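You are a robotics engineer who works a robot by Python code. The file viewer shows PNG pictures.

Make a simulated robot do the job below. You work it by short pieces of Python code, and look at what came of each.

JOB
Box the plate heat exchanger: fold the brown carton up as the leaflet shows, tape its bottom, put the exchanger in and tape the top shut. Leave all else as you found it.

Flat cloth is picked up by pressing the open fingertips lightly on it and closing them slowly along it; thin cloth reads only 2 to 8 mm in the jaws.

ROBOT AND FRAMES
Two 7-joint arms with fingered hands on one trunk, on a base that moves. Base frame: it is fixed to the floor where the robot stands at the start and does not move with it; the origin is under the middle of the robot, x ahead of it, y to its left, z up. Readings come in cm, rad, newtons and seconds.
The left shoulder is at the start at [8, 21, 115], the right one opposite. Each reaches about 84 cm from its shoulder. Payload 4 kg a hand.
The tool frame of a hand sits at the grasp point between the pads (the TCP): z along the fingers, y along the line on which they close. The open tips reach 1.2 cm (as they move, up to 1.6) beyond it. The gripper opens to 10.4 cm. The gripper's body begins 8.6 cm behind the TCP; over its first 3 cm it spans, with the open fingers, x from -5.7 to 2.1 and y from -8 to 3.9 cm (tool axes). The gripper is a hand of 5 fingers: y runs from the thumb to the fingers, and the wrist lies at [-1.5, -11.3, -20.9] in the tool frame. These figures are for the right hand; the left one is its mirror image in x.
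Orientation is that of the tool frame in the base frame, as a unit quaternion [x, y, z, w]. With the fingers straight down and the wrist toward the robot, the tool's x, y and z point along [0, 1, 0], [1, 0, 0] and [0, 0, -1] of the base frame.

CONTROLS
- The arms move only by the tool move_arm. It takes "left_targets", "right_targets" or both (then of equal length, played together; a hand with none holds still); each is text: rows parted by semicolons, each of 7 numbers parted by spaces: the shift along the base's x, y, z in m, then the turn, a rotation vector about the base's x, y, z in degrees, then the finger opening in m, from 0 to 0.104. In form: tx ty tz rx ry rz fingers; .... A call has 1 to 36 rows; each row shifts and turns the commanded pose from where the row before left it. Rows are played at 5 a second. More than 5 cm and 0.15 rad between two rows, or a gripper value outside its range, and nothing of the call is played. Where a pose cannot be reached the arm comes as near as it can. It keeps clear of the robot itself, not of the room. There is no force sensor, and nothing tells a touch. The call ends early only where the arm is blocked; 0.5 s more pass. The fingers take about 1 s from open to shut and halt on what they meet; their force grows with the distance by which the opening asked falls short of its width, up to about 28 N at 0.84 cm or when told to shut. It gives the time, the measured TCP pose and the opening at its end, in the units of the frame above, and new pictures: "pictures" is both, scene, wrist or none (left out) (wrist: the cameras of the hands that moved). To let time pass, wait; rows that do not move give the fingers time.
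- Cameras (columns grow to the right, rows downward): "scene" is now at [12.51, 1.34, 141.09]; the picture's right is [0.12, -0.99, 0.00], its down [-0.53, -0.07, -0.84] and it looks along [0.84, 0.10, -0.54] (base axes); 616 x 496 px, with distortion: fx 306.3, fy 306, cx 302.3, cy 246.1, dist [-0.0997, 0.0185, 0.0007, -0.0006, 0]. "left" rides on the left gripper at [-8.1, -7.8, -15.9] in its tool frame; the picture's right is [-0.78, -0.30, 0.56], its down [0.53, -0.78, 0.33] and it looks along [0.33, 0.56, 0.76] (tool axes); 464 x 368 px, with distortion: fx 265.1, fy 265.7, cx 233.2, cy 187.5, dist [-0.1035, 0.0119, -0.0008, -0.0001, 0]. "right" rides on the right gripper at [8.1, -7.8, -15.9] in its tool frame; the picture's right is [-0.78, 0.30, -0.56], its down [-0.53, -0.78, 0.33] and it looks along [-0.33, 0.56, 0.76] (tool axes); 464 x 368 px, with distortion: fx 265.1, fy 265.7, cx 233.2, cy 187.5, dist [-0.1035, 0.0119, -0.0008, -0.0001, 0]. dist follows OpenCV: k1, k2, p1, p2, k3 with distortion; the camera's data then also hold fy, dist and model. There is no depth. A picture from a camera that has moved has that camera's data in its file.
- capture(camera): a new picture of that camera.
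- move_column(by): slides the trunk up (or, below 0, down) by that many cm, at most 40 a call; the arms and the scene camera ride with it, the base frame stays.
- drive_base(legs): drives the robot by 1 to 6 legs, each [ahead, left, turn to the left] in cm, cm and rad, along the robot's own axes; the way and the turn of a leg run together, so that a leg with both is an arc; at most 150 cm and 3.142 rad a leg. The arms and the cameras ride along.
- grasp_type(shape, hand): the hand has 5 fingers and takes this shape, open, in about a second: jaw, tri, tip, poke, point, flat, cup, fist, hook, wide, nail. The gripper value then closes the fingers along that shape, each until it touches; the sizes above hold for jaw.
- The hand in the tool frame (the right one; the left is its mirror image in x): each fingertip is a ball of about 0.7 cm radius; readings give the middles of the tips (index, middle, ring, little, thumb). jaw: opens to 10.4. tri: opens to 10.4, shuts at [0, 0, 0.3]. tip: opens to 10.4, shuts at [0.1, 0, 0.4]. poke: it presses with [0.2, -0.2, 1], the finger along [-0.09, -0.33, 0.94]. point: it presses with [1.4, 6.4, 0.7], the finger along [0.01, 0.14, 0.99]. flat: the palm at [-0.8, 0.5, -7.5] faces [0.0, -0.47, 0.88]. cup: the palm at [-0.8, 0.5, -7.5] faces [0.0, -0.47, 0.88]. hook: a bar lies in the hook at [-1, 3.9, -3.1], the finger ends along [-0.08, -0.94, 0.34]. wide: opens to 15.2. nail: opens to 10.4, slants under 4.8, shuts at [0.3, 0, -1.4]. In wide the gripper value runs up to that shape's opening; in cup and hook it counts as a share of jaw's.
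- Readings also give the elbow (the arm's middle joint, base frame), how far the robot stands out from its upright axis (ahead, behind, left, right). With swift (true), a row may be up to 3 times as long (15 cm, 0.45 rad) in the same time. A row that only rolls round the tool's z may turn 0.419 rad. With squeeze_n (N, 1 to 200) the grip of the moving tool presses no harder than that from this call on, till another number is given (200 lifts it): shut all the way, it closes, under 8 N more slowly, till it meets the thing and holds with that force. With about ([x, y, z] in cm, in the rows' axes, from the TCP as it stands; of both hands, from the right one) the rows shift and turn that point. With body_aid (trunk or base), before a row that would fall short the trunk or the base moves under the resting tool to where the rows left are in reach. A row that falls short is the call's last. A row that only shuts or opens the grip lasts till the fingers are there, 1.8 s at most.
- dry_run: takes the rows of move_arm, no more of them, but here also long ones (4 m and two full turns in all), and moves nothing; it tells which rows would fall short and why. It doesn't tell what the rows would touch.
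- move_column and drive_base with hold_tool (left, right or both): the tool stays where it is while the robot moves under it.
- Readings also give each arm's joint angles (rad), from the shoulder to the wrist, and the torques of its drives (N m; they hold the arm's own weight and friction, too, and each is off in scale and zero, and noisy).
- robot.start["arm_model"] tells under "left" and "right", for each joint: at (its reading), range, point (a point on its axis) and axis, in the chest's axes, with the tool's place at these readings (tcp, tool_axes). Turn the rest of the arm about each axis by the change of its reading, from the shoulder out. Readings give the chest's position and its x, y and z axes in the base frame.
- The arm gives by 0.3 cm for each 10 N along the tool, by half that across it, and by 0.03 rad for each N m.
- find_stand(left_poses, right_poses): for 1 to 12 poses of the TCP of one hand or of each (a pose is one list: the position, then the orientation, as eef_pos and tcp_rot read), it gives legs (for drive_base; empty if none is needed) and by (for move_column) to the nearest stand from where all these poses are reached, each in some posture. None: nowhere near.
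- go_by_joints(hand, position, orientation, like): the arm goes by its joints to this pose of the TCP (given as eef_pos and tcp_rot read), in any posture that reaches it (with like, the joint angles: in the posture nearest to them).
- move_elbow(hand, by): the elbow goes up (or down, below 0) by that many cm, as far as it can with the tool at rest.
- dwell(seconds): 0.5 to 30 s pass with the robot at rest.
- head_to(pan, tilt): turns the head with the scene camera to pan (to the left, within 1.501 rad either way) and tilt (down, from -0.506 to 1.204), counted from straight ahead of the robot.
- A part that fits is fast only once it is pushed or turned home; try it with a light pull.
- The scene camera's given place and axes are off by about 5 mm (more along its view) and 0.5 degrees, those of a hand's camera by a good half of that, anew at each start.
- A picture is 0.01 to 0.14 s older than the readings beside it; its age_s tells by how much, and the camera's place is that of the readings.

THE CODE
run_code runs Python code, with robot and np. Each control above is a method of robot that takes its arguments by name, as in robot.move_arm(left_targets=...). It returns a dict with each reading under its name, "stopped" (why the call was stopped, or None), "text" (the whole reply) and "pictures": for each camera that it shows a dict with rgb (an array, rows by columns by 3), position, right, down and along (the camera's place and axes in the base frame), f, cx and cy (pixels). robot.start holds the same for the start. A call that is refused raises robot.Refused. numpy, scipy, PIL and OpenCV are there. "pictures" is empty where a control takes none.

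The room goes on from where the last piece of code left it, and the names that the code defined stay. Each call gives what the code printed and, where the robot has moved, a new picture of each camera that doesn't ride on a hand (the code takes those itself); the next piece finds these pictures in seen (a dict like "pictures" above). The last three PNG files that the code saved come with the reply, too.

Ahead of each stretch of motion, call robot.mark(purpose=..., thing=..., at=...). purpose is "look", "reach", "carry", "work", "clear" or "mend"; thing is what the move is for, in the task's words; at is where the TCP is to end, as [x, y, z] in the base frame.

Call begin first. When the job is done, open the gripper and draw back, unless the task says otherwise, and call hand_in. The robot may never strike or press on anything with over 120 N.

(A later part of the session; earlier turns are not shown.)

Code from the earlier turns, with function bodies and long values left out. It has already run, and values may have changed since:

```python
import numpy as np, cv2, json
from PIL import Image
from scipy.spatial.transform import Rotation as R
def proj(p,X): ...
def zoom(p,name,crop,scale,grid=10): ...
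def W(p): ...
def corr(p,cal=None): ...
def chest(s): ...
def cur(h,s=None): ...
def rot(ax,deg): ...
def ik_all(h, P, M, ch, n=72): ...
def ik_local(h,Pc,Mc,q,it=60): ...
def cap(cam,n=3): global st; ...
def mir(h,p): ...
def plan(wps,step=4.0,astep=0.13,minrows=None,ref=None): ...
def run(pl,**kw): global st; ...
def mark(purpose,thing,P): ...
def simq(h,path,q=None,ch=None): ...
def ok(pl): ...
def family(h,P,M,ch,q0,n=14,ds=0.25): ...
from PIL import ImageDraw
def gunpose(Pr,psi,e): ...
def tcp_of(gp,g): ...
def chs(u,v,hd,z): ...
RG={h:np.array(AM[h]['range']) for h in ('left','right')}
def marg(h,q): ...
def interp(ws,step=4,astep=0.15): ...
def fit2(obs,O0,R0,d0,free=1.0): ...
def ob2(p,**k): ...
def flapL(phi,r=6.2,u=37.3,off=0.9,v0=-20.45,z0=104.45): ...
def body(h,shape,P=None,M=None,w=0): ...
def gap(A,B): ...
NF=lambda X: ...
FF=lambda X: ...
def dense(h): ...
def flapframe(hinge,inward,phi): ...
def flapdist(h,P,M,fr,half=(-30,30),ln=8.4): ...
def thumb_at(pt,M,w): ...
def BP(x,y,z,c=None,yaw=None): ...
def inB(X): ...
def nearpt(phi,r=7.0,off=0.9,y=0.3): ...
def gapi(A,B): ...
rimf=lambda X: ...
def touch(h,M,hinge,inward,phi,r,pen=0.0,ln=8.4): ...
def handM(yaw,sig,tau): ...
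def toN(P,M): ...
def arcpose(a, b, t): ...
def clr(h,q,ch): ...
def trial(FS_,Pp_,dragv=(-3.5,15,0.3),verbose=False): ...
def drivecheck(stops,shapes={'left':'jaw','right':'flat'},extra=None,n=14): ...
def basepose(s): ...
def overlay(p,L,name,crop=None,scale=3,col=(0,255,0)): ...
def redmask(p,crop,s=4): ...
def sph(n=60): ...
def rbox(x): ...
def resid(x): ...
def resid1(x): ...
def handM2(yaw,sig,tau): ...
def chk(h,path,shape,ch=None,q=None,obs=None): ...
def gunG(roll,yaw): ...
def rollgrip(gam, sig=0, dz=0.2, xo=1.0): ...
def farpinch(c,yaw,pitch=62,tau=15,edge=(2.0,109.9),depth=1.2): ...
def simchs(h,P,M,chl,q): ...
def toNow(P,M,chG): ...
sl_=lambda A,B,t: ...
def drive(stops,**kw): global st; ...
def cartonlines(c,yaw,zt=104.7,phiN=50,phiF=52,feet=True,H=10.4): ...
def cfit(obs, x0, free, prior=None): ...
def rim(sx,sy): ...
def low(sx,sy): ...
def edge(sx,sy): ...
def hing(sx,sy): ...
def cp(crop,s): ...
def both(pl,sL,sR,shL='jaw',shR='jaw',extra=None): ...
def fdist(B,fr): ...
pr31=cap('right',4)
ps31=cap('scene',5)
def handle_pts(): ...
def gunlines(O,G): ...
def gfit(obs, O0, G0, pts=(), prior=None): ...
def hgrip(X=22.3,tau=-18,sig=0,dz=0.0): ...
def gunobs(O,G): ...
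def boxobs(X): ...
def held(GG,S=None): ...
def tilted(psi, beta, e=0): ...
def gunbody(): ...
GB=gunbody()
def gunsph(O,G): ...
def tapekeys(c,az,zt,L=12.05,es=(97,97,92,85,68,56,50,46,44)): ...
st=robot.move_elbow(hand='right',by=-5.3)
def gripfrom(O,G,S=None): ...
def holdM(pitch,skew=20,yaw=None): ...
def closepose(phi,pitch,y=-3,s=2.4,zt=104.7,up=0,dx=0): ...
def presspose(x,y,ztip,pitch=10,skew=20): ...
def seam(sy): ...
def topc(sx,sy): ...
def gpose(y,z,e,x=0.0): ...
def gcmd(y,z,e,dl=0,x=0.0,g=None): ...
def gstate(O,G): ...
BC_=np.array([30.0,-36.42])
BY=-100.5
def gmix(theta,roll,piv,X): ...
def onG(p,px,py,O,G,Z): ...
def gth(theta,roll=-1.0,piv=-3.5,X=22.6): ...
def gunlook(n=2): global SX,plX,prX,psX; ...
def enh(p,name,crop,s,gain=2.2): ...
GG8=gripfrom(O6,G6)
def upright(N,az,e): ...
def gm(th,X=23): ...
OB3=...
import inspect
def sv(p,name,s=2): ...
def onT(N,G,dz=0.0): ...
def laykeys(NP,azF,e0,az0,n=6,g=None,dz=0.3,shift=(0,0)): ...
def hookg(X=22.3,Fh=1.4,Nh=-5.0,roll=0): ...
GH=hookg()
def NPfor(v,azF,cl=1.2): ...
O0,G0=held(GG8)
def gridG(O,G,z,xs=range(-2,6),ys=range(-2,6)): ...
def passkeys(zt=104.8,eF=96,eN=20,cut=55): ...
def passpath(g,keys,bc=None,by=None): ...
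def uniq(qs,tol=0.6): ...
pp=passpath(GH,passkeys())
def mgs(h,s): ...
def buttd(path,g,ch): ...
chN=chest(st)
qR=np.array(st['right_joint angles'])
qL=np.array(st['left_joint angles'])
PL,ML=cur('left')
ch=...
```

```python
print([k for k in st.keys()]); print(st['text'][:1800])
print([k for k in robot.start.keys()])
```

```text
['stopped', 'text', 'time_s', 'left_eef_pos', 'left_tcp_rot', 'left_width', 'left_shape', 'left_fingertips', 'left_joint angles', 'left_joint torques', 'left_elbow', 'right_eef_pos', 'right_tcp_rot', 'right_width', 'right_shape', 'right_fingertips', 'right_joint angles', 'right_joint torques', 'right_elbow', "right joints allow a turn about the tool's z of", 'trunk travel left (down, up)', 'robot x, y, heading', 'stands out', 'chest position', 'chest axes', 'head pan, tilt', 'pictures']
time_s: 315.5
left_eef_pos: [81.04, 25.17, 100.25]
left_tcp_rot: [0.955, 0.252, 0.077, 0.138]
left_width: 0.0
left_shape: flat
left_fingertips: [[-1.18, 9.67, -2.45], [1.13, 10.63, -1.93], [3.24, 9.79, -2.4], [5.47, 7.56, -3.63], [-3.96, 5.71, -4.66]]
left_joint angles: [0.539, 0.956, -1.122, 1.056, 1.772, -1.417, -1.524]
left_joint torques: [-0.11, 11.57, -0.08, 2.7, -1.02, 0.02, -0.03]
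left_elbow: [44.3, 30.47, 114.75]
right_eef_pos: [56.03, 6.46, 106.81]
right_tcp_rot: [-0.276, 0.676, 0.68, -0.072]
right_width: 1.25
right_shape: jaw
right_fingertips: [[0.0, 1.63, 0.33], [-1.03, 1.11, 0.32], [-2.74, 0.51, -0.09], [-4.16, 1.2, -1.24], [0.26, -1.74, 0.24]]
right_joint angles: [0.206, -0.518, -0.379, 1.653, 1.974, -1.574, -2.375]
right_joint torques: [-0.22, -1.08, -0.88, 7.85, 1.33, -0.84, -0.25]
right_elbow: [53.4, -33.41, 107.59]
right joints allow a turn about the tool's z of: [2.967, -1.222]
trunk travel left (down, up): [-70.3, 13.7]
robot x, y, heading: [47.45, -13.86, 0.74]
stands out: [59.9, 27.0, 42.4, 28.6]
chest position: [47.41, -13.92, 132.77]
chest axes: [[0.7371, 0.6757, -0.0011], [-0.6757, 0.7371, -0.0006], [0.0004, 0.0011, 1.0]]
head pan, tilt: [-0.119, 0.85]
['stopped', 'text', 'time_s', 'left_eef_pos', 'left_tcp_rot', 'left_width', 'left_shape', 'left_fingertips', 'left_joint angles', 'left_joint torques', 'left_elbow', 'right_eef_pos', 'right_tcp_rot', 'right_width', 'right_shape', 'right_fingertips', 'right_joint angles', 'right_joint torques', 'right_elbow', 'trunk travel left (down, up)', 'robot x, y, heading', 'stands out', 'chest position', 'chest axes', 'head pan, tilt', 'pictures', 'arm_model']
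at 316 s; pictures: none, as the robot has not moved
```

```python
def bestq(h,P,M,ch,q0,flt=None):
    f=family(h,P,M,ch,np.array(q0,float),n=12,ds=0.15)
    f=[x for x in f if (flt is None or flt(x))]
    if not f: return None
    return max(f,key=lambda x:marg(h,x[0]))
import io,contextlib
for stand in ((-30,-42,10,132.7),(-28,-40,15,132.7),(-30,-42,10,143)):
    ch=chs(*stand); print(stand)
    for v in (-60,-68,-76):
      for azF in (140,155):
        NPx,Gx=NPfor(v,azF); o=[]
        with contextlib.redirect_stdout(io.StringIO()):
            a=bestq('right',*tcp_of((NPx,Gx),GG8),ch,[-0.2,-0.3,0.3,1.85,0.85,-1.7,-1.3])
            for roll in (0,12,-12):
                b=bestq('right',*tcp_of((NPx,Gx),hookg(roll=roll)),ch,[0.2,-0.6,0.1,2.1,-2.6,1.5,-1.5]); o.append(None if b is None else (round(marg('right',b[0]),2),b[0].round(2).tolist()))
        print('  ',v,azF,'lay',None if a is None else (round(marg('right',a[0]),2),a[0].round(2)),'\n        hook',o)
print(hookg(roll=12)[0]+hookg(roll=12)[1]@[-1.5,-11.3,-20.9],GH[0]+GH[1]@[-1.5,-11.3,-20.9])
```

```text
(-30, -42, 10, 132.7)
   -60 140 lay (np.float64(0.67), array([-1.15, -0.48,  0.75,  1.88,  1.09, -1.3 , -0.92])) 
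        hook [None, (np.float64(0.0), [-1.83, -0.57, 0.72, 2.06, -2.86, 1.4, 0.38]), (np.float64(0.11), [0.45, -0.85, -0.32, 2.11, -2.76, 1.0, -1.27])]
   -60 155 lay (np.float64(0.49), array([-1.34, -0.52,  1.  ,  1.8 ,  1.22, -1.52, -1.16])) 
        hook [(np.float64(0.18), [-1.18, -0.77, 0.46, 2.14, -2.68, 1.02, -0.35]), (np.float64(0.16), [-1.69, -0.76, 0.67, 2.12, -2.71, 1.26, 0.04]), (np.float64(0.45), [-0.22, -0.7, 0.18, 2.09, -2.42, 1.12, -1.23])]
   -68 140 lay (np.float64(0.53), array([-1.02, -0.62,  0.84,  1.87,  1.24, -1.41, -1.14])) 
        hook [(np.float64(0.09), [-0.49, -0.76, 0.2, 2.18, -2.77, 1.06, -0.58]), (np.float64(0.1), [-1.72, -0.93, 0.59, 2.16, -2.76, 1.14, 0.43]), (np.float64(0.35), [0.47, -0.8, 0.01, 2.13, -2.47, 1.22, -1.52])]
   -68 155 lay (np.float64(0.43), array([-1.27, -0.72,  1.04,  1.77,  1.39, -1.54, -1.34])) 
        hook [(np.float64(0.4), [-0.45, -0.75, 0.46, 2.13, -2.44, 1.24, -1.12]), (np.float64(0.26), [-1.18, -0.88, 0.58, 2.16, -2.6, 1.18, -0.42]), (np.float64(0.52), [0.16, -0.63, 0.37, 2.04, -2.28, 1.48, -1.65])]
   -76 140 lay (np.float64(0.45), array([-0.94, -0.7 ,  1.01,  1.79,  1.35, -1.56, -1.35])) 
        hook [(np.float64(0.39), [-0.11, -0.77, 0.41, 2.15, -2.46, 1.24, -1.16]), (np.float64(0.23), [-0.94, -0.92, 0.54, 2.18, -2.63, 1.15, -0.36]), (np.float64(0.5), [0.48, -0.65, 0.34, 2.06, -2.29, 1.49, -1.69])]
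   -76 155 lay (np.float64(0.31), array([-1.17, -0.78,  1.16,  1.67,  1.43, -1.69, -1.56])) 
        hook [(np.float64(0.5), [-0.2, -0.65, 0.71, 2.04, -2.3, 1.5, -1.54]), (np.float64(0.38), [-0.56, -0.78, 0.68, 2.12, -2.48, 1.38, -1.13]), (np.float64(0.46), [-0.18, -0.64, 0.83, 1.92, -2.05, 1.55, -1.72])]
(-28, -40, 15, 132.7)
   -60 140 lay (np.float64(0.6), array([-0.63, -0.55,  0.49,  1.97,  1.04, -1.39, -1.08])) 
        hook [None, None, (np.float64(0.2), [-0.03, -0.94, -0.08, 2.15, -2.66, 0.75, -0.97])]
   -60 155 lay (np.float64(0.5), array([-1.05, -0.65,  0.82,  1.89,  1.25, -1.48, -1.24])) 
        hook [(np.float64(0.2), [-0.54, -0.85, 0.23, 2.2, -2.66, 1.03, -0.77]), (np.float64(0.07), [-1.72, -1.0, 0.49, 2.2, -2.8, 1.07, 0.34]), (np.float64(0.36), [0.65, -0.79, 0.05, 2.12, -2.47, 1.45, -1.81])]
   -68 140 lay (np.float64(0.48), array([-0.62, -0.67,  0.72,  1.93,  1.21, -1.51, -1.29])) 
        hook [(np.float64(0.21), [0.04, -0.91, 0.13, 2.22, -2.65, 1.06, -1.04]), (np.float64(0.0), [-1.2, -0.96, 0.37, 2.23, -2.86, 1.1, 0.17]), (np.float64(0.32), [1.19, -0.84, 0.05, 2.13, -2.52, 1.58, -2.05])]
   -68 155 lay (np.float64(0.37), array([-0.96, -0.78,  0.93,  1.83,  1.37, -1.58, -1.46])) 
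        hook [(np.float64(0.39), [0.18, -0.76, 0.37, 2.16, -2.45, 1.42, -1.57]), (np.float64(0.22), [-0.54, -0.9, 0.41, 2.21, -2.65, 1.22, -0.84]), (np.float64(0.44), [0.29, -0.71, 0.5, 2.04, -2.19, 1.54, -1.81])]
   -76 140 lay (np.float64(0.36), array([-0.65, -0.74,  0.96,  1.82,  1.34, -1.65, -1.49])) 
        hook [(np.float64(0.41), [0.5, -0.74, 0.39, 2.15, -2.45, 1.46, -1.62]), (np.float64(0.23), [-0.21, -0.89, 0.42, 2.21, -2.63, 1.24, -0.93]), (np.float64(0.43), [0.58, -0.69, 0.52, 2.03, -2.2, 1.58, -1.84])]
   -76 155 lay (np.float64(0.27), array([-0.94, -0.88,  1.08,  1.7 ,  1.46, -1.69, -1.67])) 
        hook [(np.float64(0.44), [0.05, -0.69, 0.76, 2.03, -2.26, 1.57, -1.75]), (np.float64(0.36), [-0.06, -0.76, 0.63, 2.13, -2.5, 1.47, -1.49]), (np.float64(0.43), [-0.06, -0.73, 0.91, 1.88, -1.96, 1.58, -1.85])]
(-30, -42, 10, 143)
   -60 140 lay (np.float64(0.8), array([-0.96, -0.36,  0.6 ,  1.51,  1.05, -1.18, -1.24])) 
        hook [None, None, (np.float64(0.28), [0.35, -0.7, -0.25, 1.72, -2.58, 0.76, -1.38])]
   -60 155 lay (np.float64(0.57), array([-1.19, -0.35,  0.9 ,  1.44,  1.07, -1.43, -1.47])) 
        hook [(np.float64(0.19), [-0.84, -0.61, 0.27, 1.77, -2.68, 0.83, -0.71]), (np.float64(0.08), [-1.73, -0.7, 0.55, 1.77, -2.78, 0.95, 0.06]), (np.float64(0.54), [-0.24, -0.61, 0.16, 1.71, -2.32, 0.88, -1.43])]
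   -68 140 lay (np.float64(0.68), array([-0.87, -0.45,  0.73,  1.51,  1.13, -1.33, -1.43])) 
        hook [(np.float64(0.14), [-0.12, -0.65, 0.05, 1.8, -2.72, 0.87, -0.97]), (np.float64(0.0), [-1.73, -0.81, 0.47, 1.81, -2.86, 0.88, 0.43]), (np.float64(0.47), [0.46, -0.68, 0.02, 1.74, -2.38, 1.01, -1.71])]
   -68 155 lay (np.float64(0.57), array([-1.25, -0.55,  0.99,  1.41,  1.26, -1.44, -1.6 ])) 
        hook [(np.float64(0.45), [-0.59, -0.7, 0.41, 1.77, -2.41, 0.92, -1.19]), (np.float64(0.2), [-1.42, -0.86, 0.47, 1.81, -2.67, 0.83, -0.25]), (np.float64(0.6), [0.11, -0.55, 0.33, 1.67, -2.26, 1.24, -1.84])]
   -76 140 lay (np.float64(0.58), array([-0.97, -0.57,  0.94,  1.44,  1.27, -1.41, -1.59])) 
        hook [(np.float64(0.43), [-0.25, -0.71, 0.36, 1.78, -2.43, 0.92, -1.22]), (np.float64(0.16), [-1.07, -0.83, 0.44, 1.82, -2.7, 0.85, -0.3]), (np.float64(0.58), [0.44, -0.57, 0.31, 1.68, -2.28, 1.24, -1.87])]
   -76 155 lay (np.float64(0.49), array([-1.25, -0.66,  1.1 ,  1.31,  1.34, -1.52, -1.78])) 
        hook [(np.float64(0.54), [-0.24, -0.6, 0.61, 1.69, -2.33, 1.21, -1.67]), (np.float64(0.36), [-0.8, -0.79, 0.57, 1.77, -2.48, 0.98, -1.04]), (np.float64(0.63), [-0.14, -0.52, 0.73, 1.56, -2.13, 1.36, -1.95])]
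[ 21.84  -3.03 -22.44] [ 21.22  -7.57 -21.21]
at 316 s; pictures: none, as the robot has not moved
```

```python
ws=[gcmd(-13.75,98.7,32,0,0.6,GG8),gcmd(-13.65,99.0,46,0,0.5,GG8),gcmd(-13.6,99.0,58,0,0.5,GG8)]
pM=plan({'right':ws},step=3.0,astep=0.1)
s=chk('right',pM['right'],'jaw',obs=OB3); print(mgs('right',s))
if ok(pM):
    mark('work','tape gun: tip it to cut the tape',ws[-1][0]); run(pM); gunlook()
    O0,G0=held(GG8); gstate(O0,G0)
    overlay(plX,gunlines(O0,G0),'l.png',(200,0,380,150),5); overlay(psX,gunlines(O0,G0),'s.png',(220,200,390,400),5); overlay(prX,gunlines(O0,G0),'r.png',None,2)
```

```text
right {'armbox': 10.2, 'handbox': 8.1, 'armleaf': 28.2, 'handleaf': 27.7, 'armtable': 7.7, 'handtable': 7.3, 'lowz': 93.29, 'e': np.float64(0.0), 'marg': 0.44} qend [ 0.3  -0.54 -0.44  1.87  2.31 -1.24 -1.75] elb [-22. -65. 108.]
[1.56 0.6  2.12 0.69 0.55 0.44 0.69]
dry [9] every row is in reach
right fingertips at the last pose, as now bent (base frame): [[66.4, 8.3, 120.7], [67.2, 8.8, 119.9], [68.4, 9.1, 118.7], [70.5, 8.8, 118.6], [65.0, 8.1, 117.8]]
right tcp [  4.65 -31.91 119.24] err [-0.42  0.25  0.09] rot [-0.11  0.01 -0.16] w 1.3 elbow [-22.89 -64.48 108.24] q [0.312, -0.56, -0.449, 1.885, 2.304, -1.246, -1.754]
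[[0.38, 1.68, 0.47], [-1.16, 0.96, 0.21], [-2.69, 0.68, -0.15], [-4.16, 1.2, -1.24], [0.45, -1.81, 0.27]] [0.34, -1.38, -1.08, 8.35, 1.01, -0.9, -0.31]
roller in box [  0.41 -14.05  99.09] e 58.0 Z in box [-1.  0. -0.]
at 318 s; pictures: scene, l.png, s.png, r.png
```

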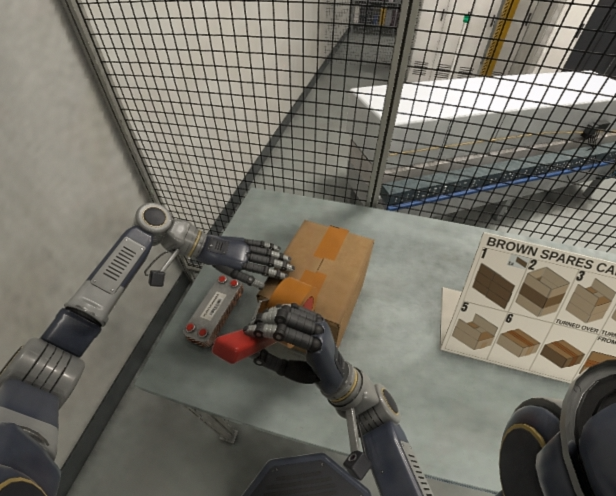

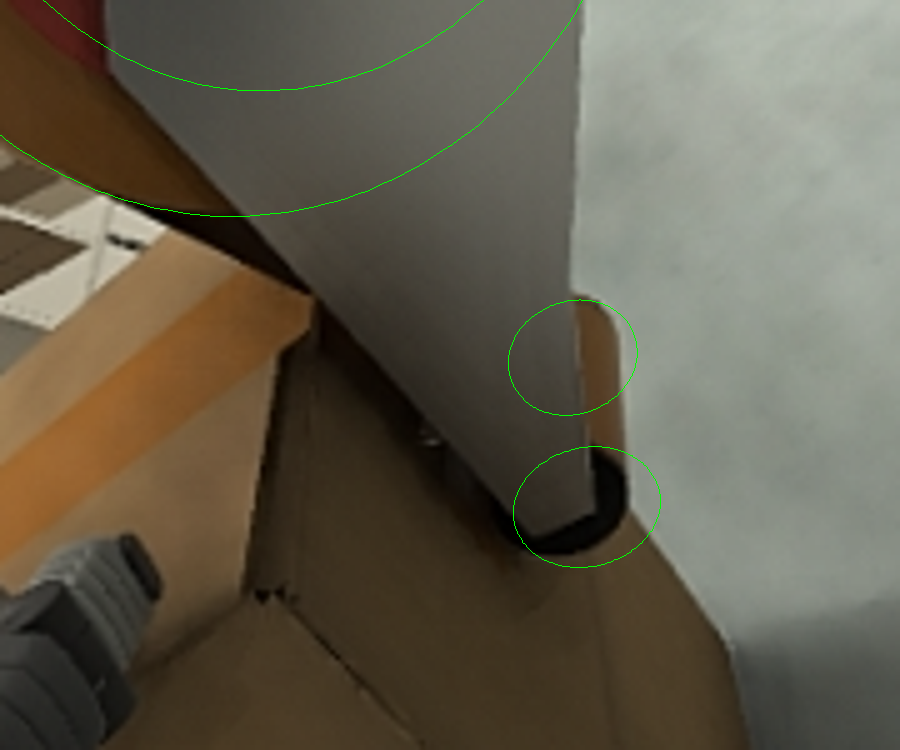

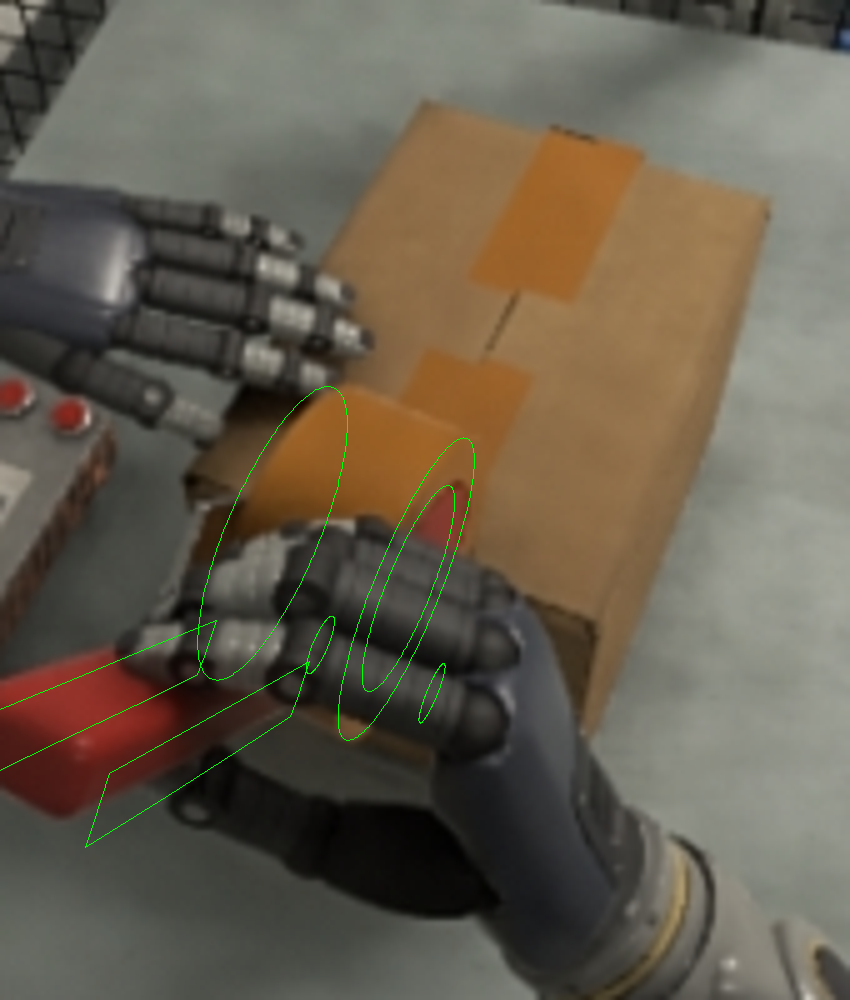

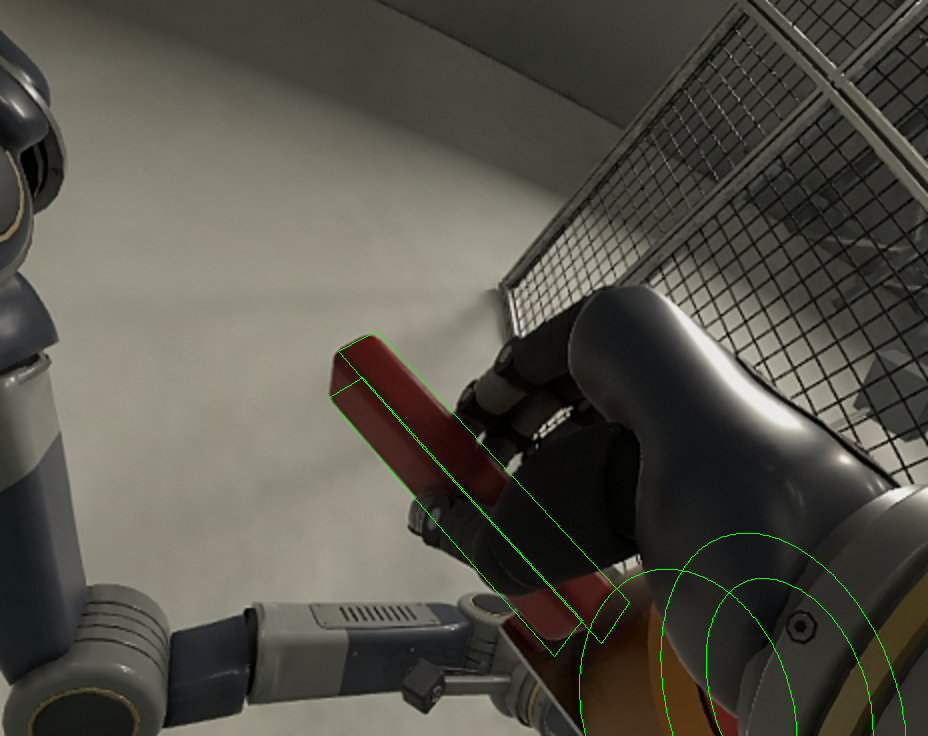

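```python
plX=cap('left',6); enh(plX,'l.png',(235,30,345,150),8,2.4)
```

```text
at 318 s; pictures: l.png
```

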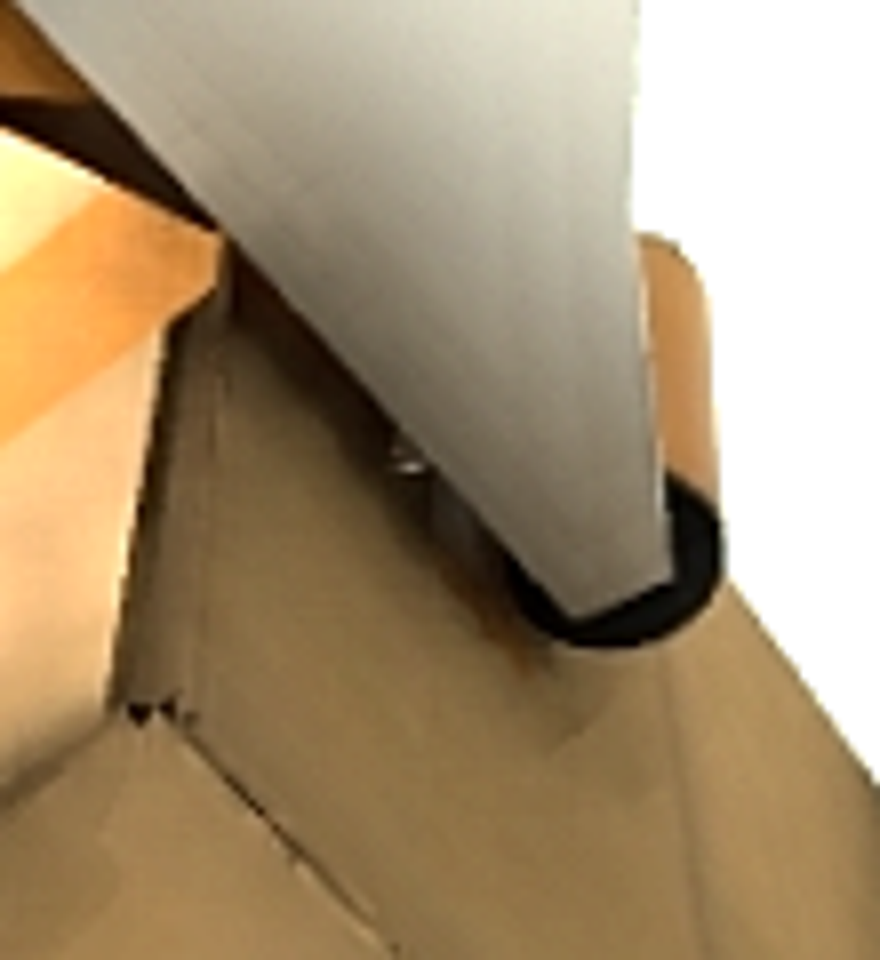

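```python
from scipy.ndimage import map_coordinates
def planeview(p,o,ex,ey,w,h,s=40,gain=2.2,name=None,grid=1):
    xs=np.arange(int(w*s))/s; ys=np.arange(int(h*s))/s; X,Y=np.meshgrid(xs,ys)
    Pw=np.array(o)+X[...,None]*np.array(ex)+Y[...,None]*np.array(ey)
    B0=W(np.zeros(3)); Bm=np.array([W(e)-B0 for e in np.eye(3)])
    uv=proj(corr(p),B0+Pw.reshape(-1,3)@Bm)
    im=np.stack([map_coordinates(p['rgb'][...,c].astype(float),[uv[:,1],uv[:,0]],order=3).reshape(X.shape) for c in range(3)],-1)
    raw=im.copy(); im=Image.fromarray(np.clip(im*gain,0,255).astype(np.uint8)); d=ImageDraw.Draw(im)
    for i in np.arange(0,w+.01,grid):
        for j in np.arange(0,h+.01,grid): d.ellipse([i*s-1,j*s-1,i*s+1,j*s+1],fill=(0,255,255))
    if name: im.save(name)
    return raw
Rb=rot('z',BY)
raw=planeview(plX,BP(-10,-12.2,107),Rb@[1,0,0],[0,0,-1],16,16,50,2.6,'l.png')
rr=(raw[...,0]-raw[...,2])/(raw.sum(-1)+1e-3)
Image.fromarray(np.clip((rr-0.1)*600,0,255).astype(np.uint8)).save('r.png')
```

```text
at 318 s; pictures: l.png, r.png
```

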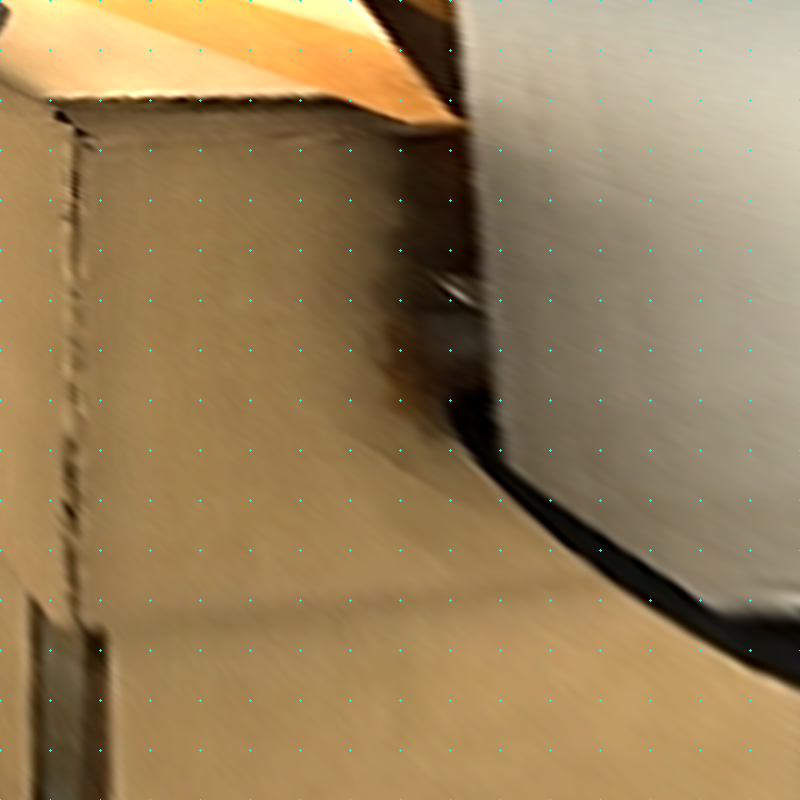

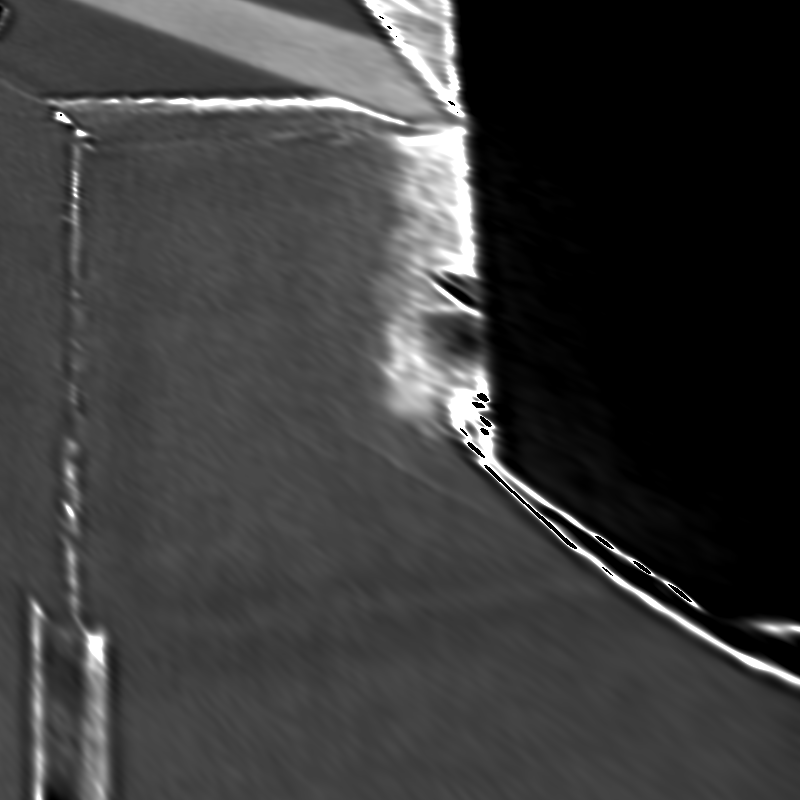

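```python
import cv2
def redpts(p,n=24,minarea=150):
    a=p['rgb'].astype(float); m=((a[...,0]>1.75*a[...,1])&(a[...,0]>35)&(a[...,2]>0.72*a[...,1])).astype(np.uint8)
    m=cv2.morphologyEx(m,cv2.MORPH_OPEN,np.ones((3,3),np.uint8))
    cs,_=cv2.findContours(m,cv2.RETR_EXTERNAL,cv2.CHAIN_APPROX_NONE); c=max(cs,key=cv2.contourArea)[:,0,:].astype(float)
    bright=(a.min(-1)>60)&(a.max(-1)-a.min(-1)<35); bright=cv2.dilate(bright.astype(np.uint8),np.ones((5,5),np.uint8))
    k=c[[bright[int(y),int(x)]>0 for x,y in c]]; cen=c.mean(0)
    return k[np.linspace(0,len(k)-1,n).astype(int)]
cl=cp((200,0),5); cs_=cp((220,200),5)
hp=redpts(prX); print(hp.astype(int).tolist())
obsG=[(prX,'handle',hp),(plX,'roller',[cl(*x) for x in ((628,490),(555,555),(600,540),(590,293),(620,340),(625,420))]),(plX,'roll',[cl(*x) for x in ((10,150),(100,195))]),(psX,'roll',[cs_(*x) for x in ((345,385),(400,403),(465,428),(290,430),(255,490))])]
O0,G0=held(GG8); O7,G7=gfit(obsG,O0,G0); gstate(O7,G7); GG10=gripfrom(O7,G7); gripfrom(O0,G0)
overlay(plX,gunlines(O7,G7),'l.png',(200,0,380,150),5); overlay(prX,gunlines(O7,G7)+[],'r.png',None,2)
for nm in ('GG2','GG3','GG4','GG6','GG7','GG8'):
    g=globals()[nm]; print(nm,g[0].round(2),(R.from_matrix(g[1]@hgrip(22.4,-18)[1].T).as_rotvec()*57.3).round(1))
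```

```text
[[176, 173], [171, 176], [168, 184], [167, 188], [167, 193], [166, 198], [169, 202], [173, 207], [177, 211], [181, 215], [185, 220], [188, 224], [192, 227], [195, 232], [200, 236], [205, 242], [221, 207], [211, 196], [208, 192], [203, 187], [199, 182], [196, 178], [191, 173], [187, 170]]
O [ 16.38 -34.26  99.51] X [-0.52  0.12  0.84] Y [ 0.8  -0.27  0.53] rms 1.15 max 3.5
roller in box [  0.36 -13.79  99.51] e 57.6 Z in box [-0.99  0.11  0.04]
grip [23.07  0.51 -0.3 ] rot vs nominal [  1.7   4.3 -27.7]
grip [23.28  0.77  0.15] rot vs nominal [ -4.6   1.5 -28.3]
GG2 [22.72  0.58 -0.07] [-5.9 -2.  -5.1]
GG3 [22.97  0.58 -0.27] [-0.6 -0.7  5.7]
GG4 [22.06  0.71 -0.04] [-6.5 -2.4 -2.7]
GG6 [22.68  0.89  0.09] [-0.1 -4.4  5.5]
GG7 [22.72  0.96  0.25] [ -4.   -2.6 -12.8]
GG8 [23.28  0.77  0.15] [ -4.6   1.5 -28.3]
at 318 s; pictures: l.png, r.png
```

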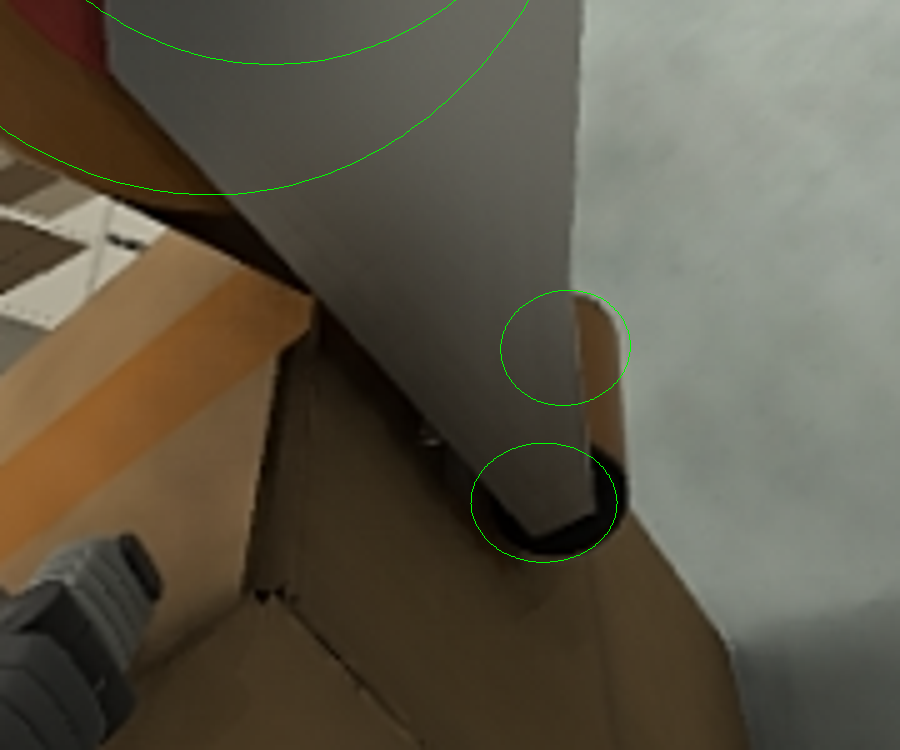

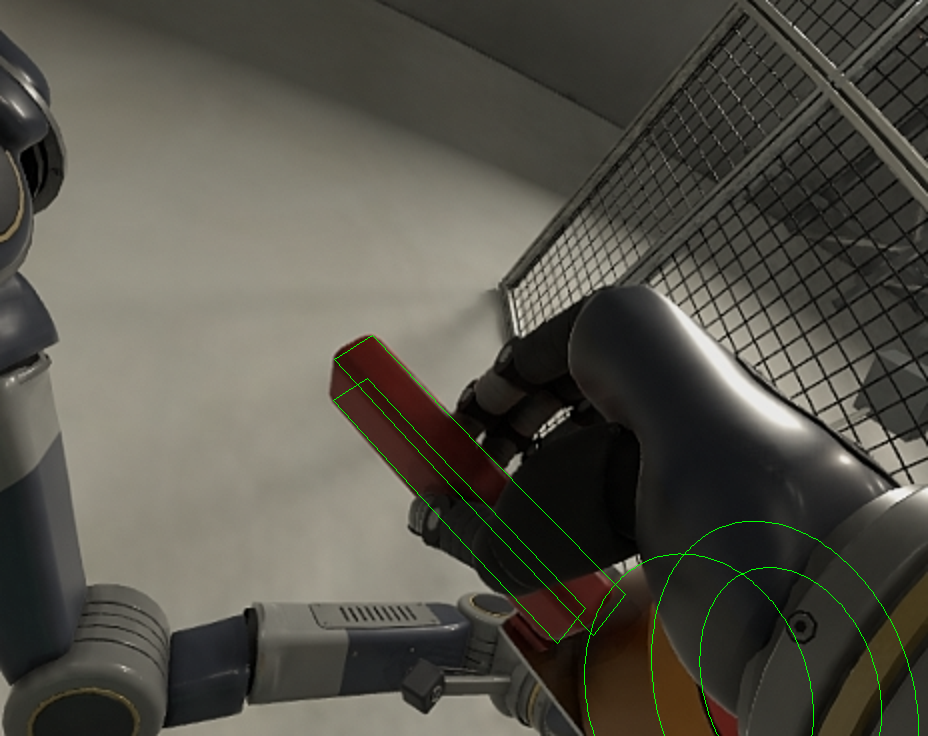

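```python
GG10=gmix(-28,-2,2.5,23.15); O0,G0=held(GG10); gstate(O0,G0)
tr=[(-15.2,100.8,58),(-15.0,106,61),(-10,109,68),(4,109.3,84),(15.3,108.3,97)]
ws=[gcmd(y,z,e,0,0.2,GG10) for y,z,e in tr]
pM=plan({'right':ws},step=4.0,astep=0.13)
s=chk('right',pM['right'],'jaw',obs=OB3); print(mgs('right',s),len(s))
print([round(float((boxobs(gunsph(*held(GG10,p[:2]))[:,:3])-GB[:,3]).min()),1) for p in pM['right']])
LB=body('left','flat'); print([round(gap(gunsph(*held(GG10,p[:2])),LB),1) for p in pM['right']])
for th in (-28,-15,0):
    g=gm(th); ks=[(15.3,108.3,97),(15,99.3,98),(13.45,99.3,98),(13.45,104.3,96),(13.1,105.7,76),(11,106,60),(0,106,55),(-11,106,50),(-13.1,105.7,45),(-13.6,104,40),(-13.6,99,40),(-13.6,99,58)]
    pa=interp([pM['right'][-1][:2]]+[gcmd(y,z,e,0,0,g)[:2] for y,z,e in ks]); s2=chk('right',pa,'jaw',q=s[-1][0],obs=OB3); print(th,mgs('right',s2).round(2))
```

```text
roller in box [  0.25 -13.88  99.35] e 57.7 Z in box [-1.    0.05  0.02]
right {'armbox': 11.1, 'handbox': 9.7, 'armleaf': 9.5, 'handleaf': 9.0, 'armtable': 11.0, 'handtable': 15.3, 'lowz': 101.26, 'e': np.float64(0.0), 'marg': 0.39} qend [ 0.42  0.64 -0.28  1.24  2.32 -0.63 -0.54] elb [ 11. -64. 108.]
[1.44 0.57 2.06 0.39 0.54 0.8  1.3 ] 17
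[-0.6, 0.9, 1.0, 0.0, -1.5, -1.5, -1.5, -1.5, -1.5, -1.5, -1.5, -1.5, -1.5, -1.5, -1.5, -0.0, 2.2]
[7.3, 6.7, 6.2, 5.9, 5.6, 4.5, 3.8, 3.7, 3.7, 4.5, 5.7, 7.1, 8.8, 10.6, 12.5, 14.5, 16.5]
right {'armbox': 6.9, 'handbox': 5.2, 'armleaf': 7.5, 'handleaf': 7.0, 'armtable': 11.0, 'handtable': 10.9, 'lowz': 96.93, 'e': np.float64(0.0), 'marg': 0.45} qend [ 0.23 -0.52 -0.39  1.9   2.29 -1.19 -1.7 ] elb [-22. -66. 108.]
-28 [1.42 0.59 2.15 0.5  0.45 0.61 1.  ]
right {'armbox': 7.5, 'handbox': 6.1, 'armleaf': 8.7, 'handleaf': 8.2, 'armtable': 10.1, 'handtable': 9.6, 'lowz': 95.64, 'e': np.float64(0.01), 'marg': 0.49} qend [ 0.28 -0.63 -0.45  1.91  2.34 -1.12 -1.63] elb [-24. -65. 110.]
-15 [1.29 0.5  2.05 0.49 0.52 0.65 1.07]
right {'armbox': 7.9, 'handbox': 7.1, 'armleaf': 10.4, 'handleaf': 9.9, 'armtable': 9.8, 'handtable': 9.4, 'lowz': 95.01, 'e': np.float64(0.02), 'marg': 0.32} qend [ 0.41 -0.8  -0.53  1.94  2.29 -1.08 -1.47] elb [-28. -63. 113.]
0 [0.9  0.32 1.31 0.47 0.58 0.64 1.22]
at 318 s; pictures: none, as the robot has not moved
```

```python
if ok(pM):
    mark('carry','tape gun to the far end wall for a second strip over the gap',ws[-1][0]); run(pM); gunlook(3)
    O0,G0=held(GG10); gstate(O0,G0)
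    overlay(plX,gunlines(O0,G0),'l.png',(130,0,400,260),3.5); overlay(psX,gunlines(O0,G0),'s.png',(230,100,480,380),4); overlay(prX,gunlines(O0,G0),'r.png',None,2)
```

```text
dry [17] every row is in reach
right fingertips at the last pose, as now bent (base frame): [[110.5, 16.4, 132.5], [110.5, 16.8, 130.9], [110.9, 17.2, 129.3], [112.4, 16.8, 127.9], [107.4, 16.0, 130.8]]
right tcp [ 48.27 -39.9  130.97] err [-0.08  0.23 -0.23] rot [ 0.02 -0.04  0.39] w 1.31 elbow [ 10.45 -63.21 107.17] q [0.393, 0.627, -0.229, 1.253, 2.281, -0.644, -0.52]
[[0.72, 1.44, 0.42], [-1.1, 1.11, 0.21], [-2.74, 0.76, -0.1], [-4.16, 1.2, -1.24], [-0.28, -1.9, 0.31]] [-0.55, 15.3, 2.8, 8.55, 0.99, -0.59, -0.02]
roller in box [  0.    15.19 108.06] e 97.0 Z in box [-1.   -0.01  0.  ]
at 322 s; pictures: scene, l.png, s.png, r.png
```

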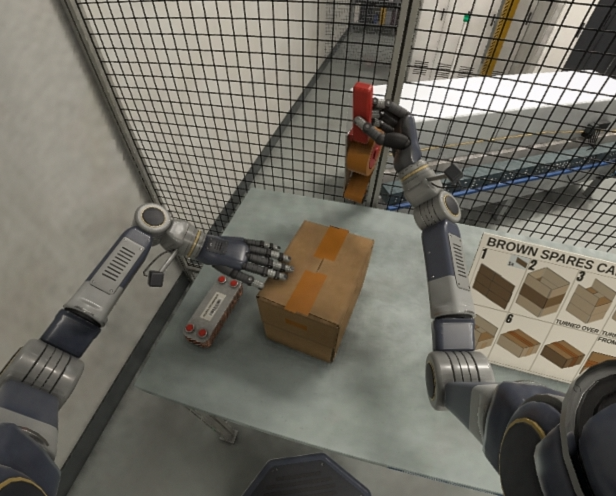

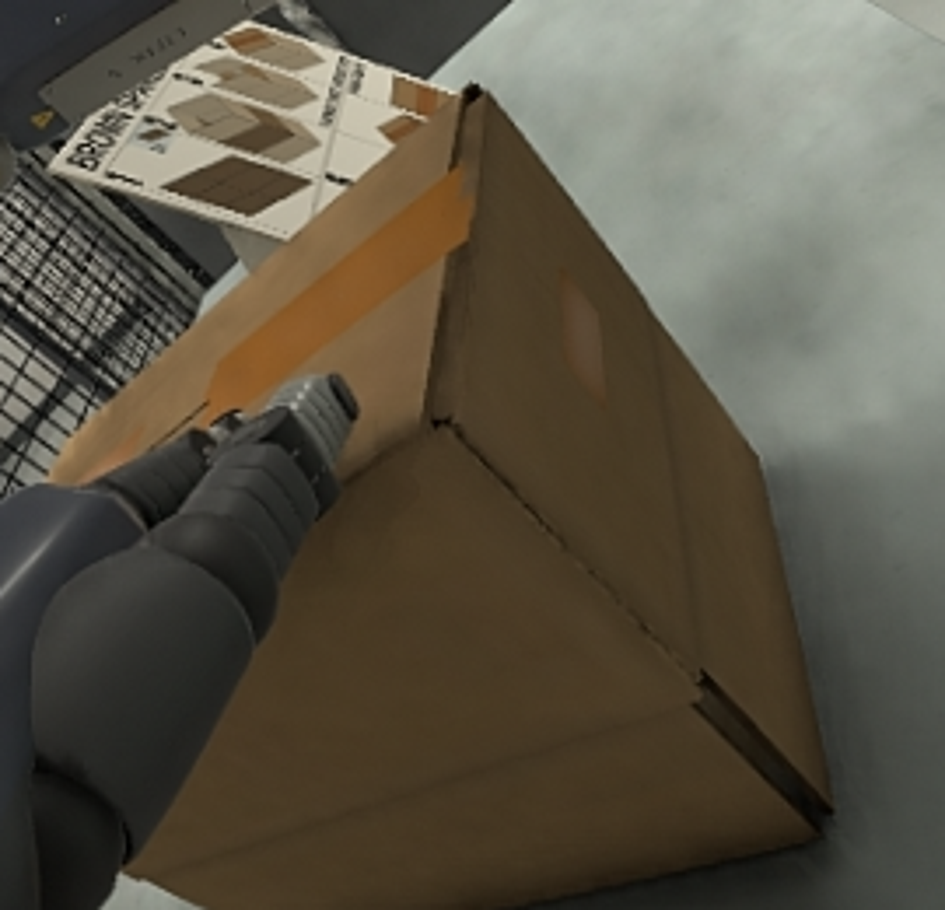

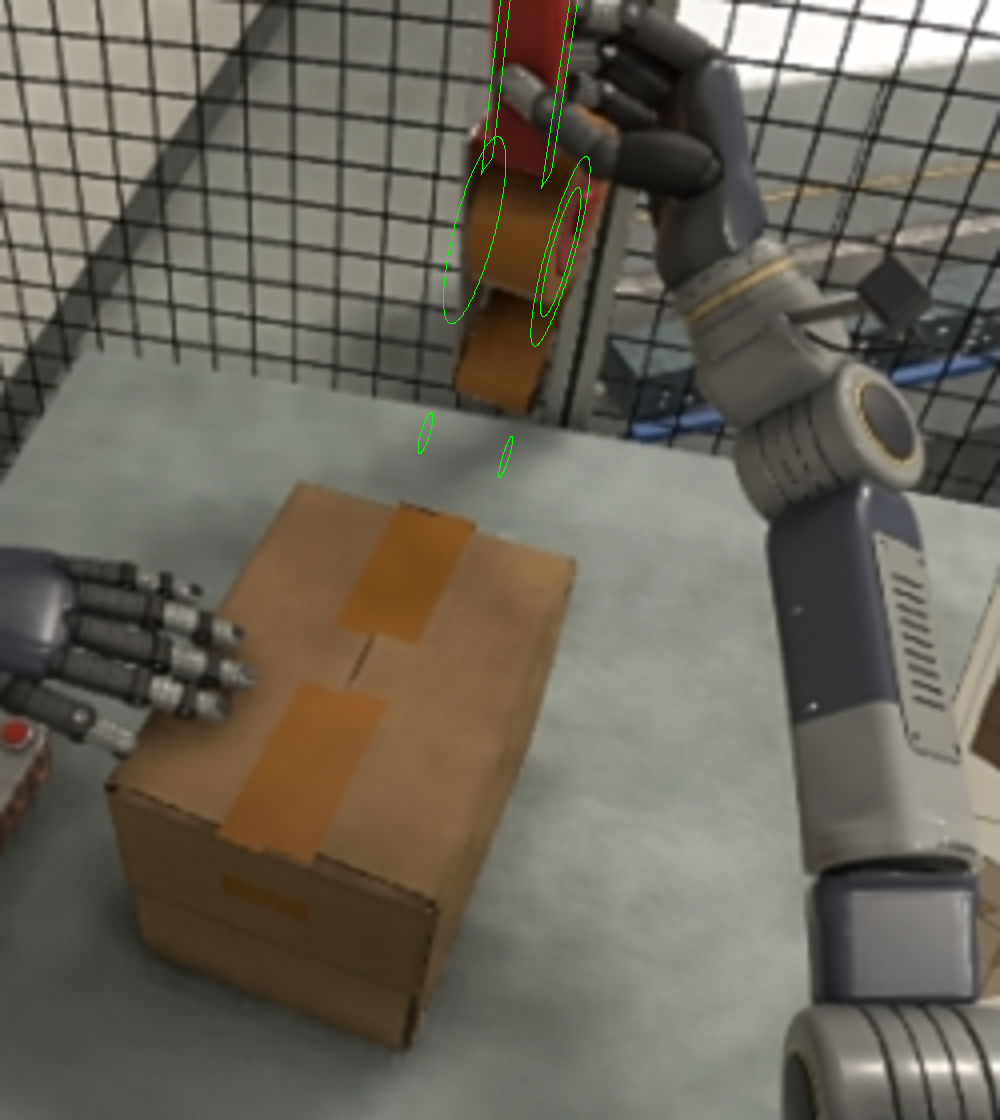

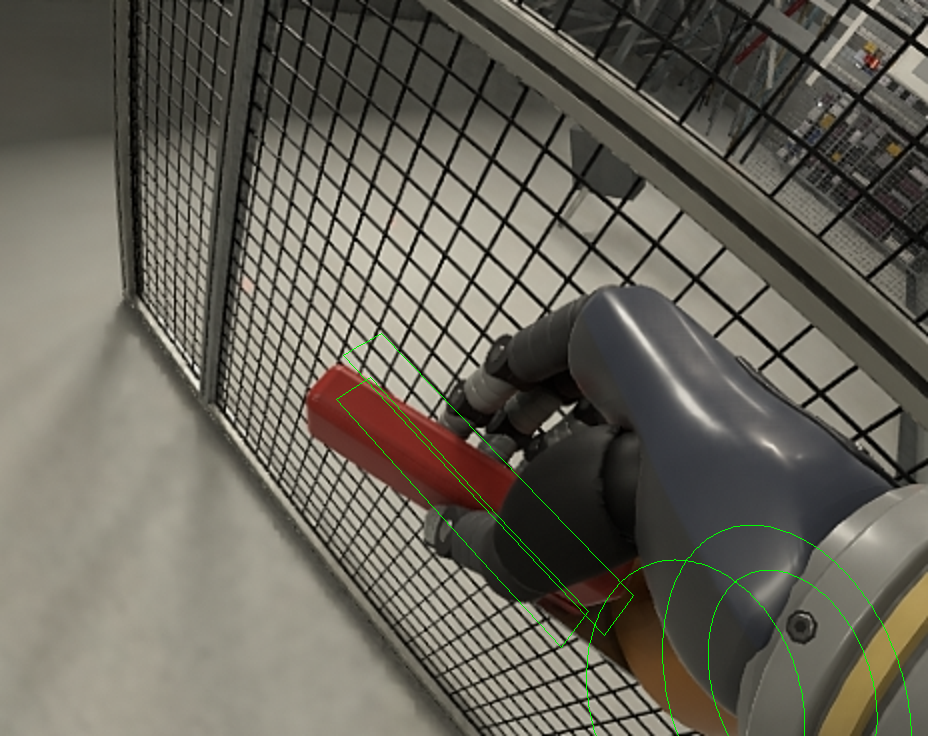

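```python
def redpts(p,n=24,back='any'):
    a=p['rgb'].astype(float); m=((a[...,0]>1.75*a[...,1])&(a[...,0]>35)&(a[...,2]>0.72*a[...,1])).astype(np.uint8)
    m=cv2.morphologyEx(m,cv2.MORPH_OPEN,np.ones((3,3),np.uint8))
    cs,_=cv2.findContours(m,cv2.RETR_EXTERNAL,cv2.CHAIN_APPROX_NONE); c=max(cs,key=cv2.contourArea)[:,0,:].astype(float)
    bright=(a.min(-1)>60)&(a.max(-1)-a.min(-1)<35); bright=cv2.dilate(bright.astype(np.uint8),np.ones((5,5),np.uint8))
    k=c[[bright[int(y),int(x)]>0 and x<215 for x,y in c]]
    return k[np.linspace(0,len(k)-1,n).astype(int)]
cs_=cp((230,100),4)
obsG=[(prX,'handle',redpts(prX)),(psX,'roller',[cs_(*x) for x in ((457,385),(470,398),(500,406),(525,411),(533,398))]),(psX,'face',[cs_(*x) for x in ((605,125),(607,170),(565,295),(548,270))]),(psX,'handle',[cs_(*x) for x in ((492,20),(491,60),(490,120),(572,10),(568,50))])]
O0,G0=held(gm(-14)); O7,G7=gfit(obsG,O0,G0,prior=np.array([0,0,0,.3,.3,.3])); gstate(O7,G7); GG11=gripfrom(O7,G7)
overlay(psX,gunlines(O7,G7),'s.png',(310,60,440,230),6); overlay(prX,gunlines(O7,G7),'r.png',None,2)
```

```text
O [ 51.15 -39.93 108.07] X [-0.16  0.02  0.99] Y [ 0.94 -0.31  0.15] rms 0.61 max 3.0
roller in box [ -0.41  21.44 108.07] e 81.0 Z in box [-0.99  0.13  0.03]
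grip [23.07  0.82 -0.16] rot vs nominal [  5.9   2.5 -11.9]
at 322 s; pictures: s.png, r.png
```

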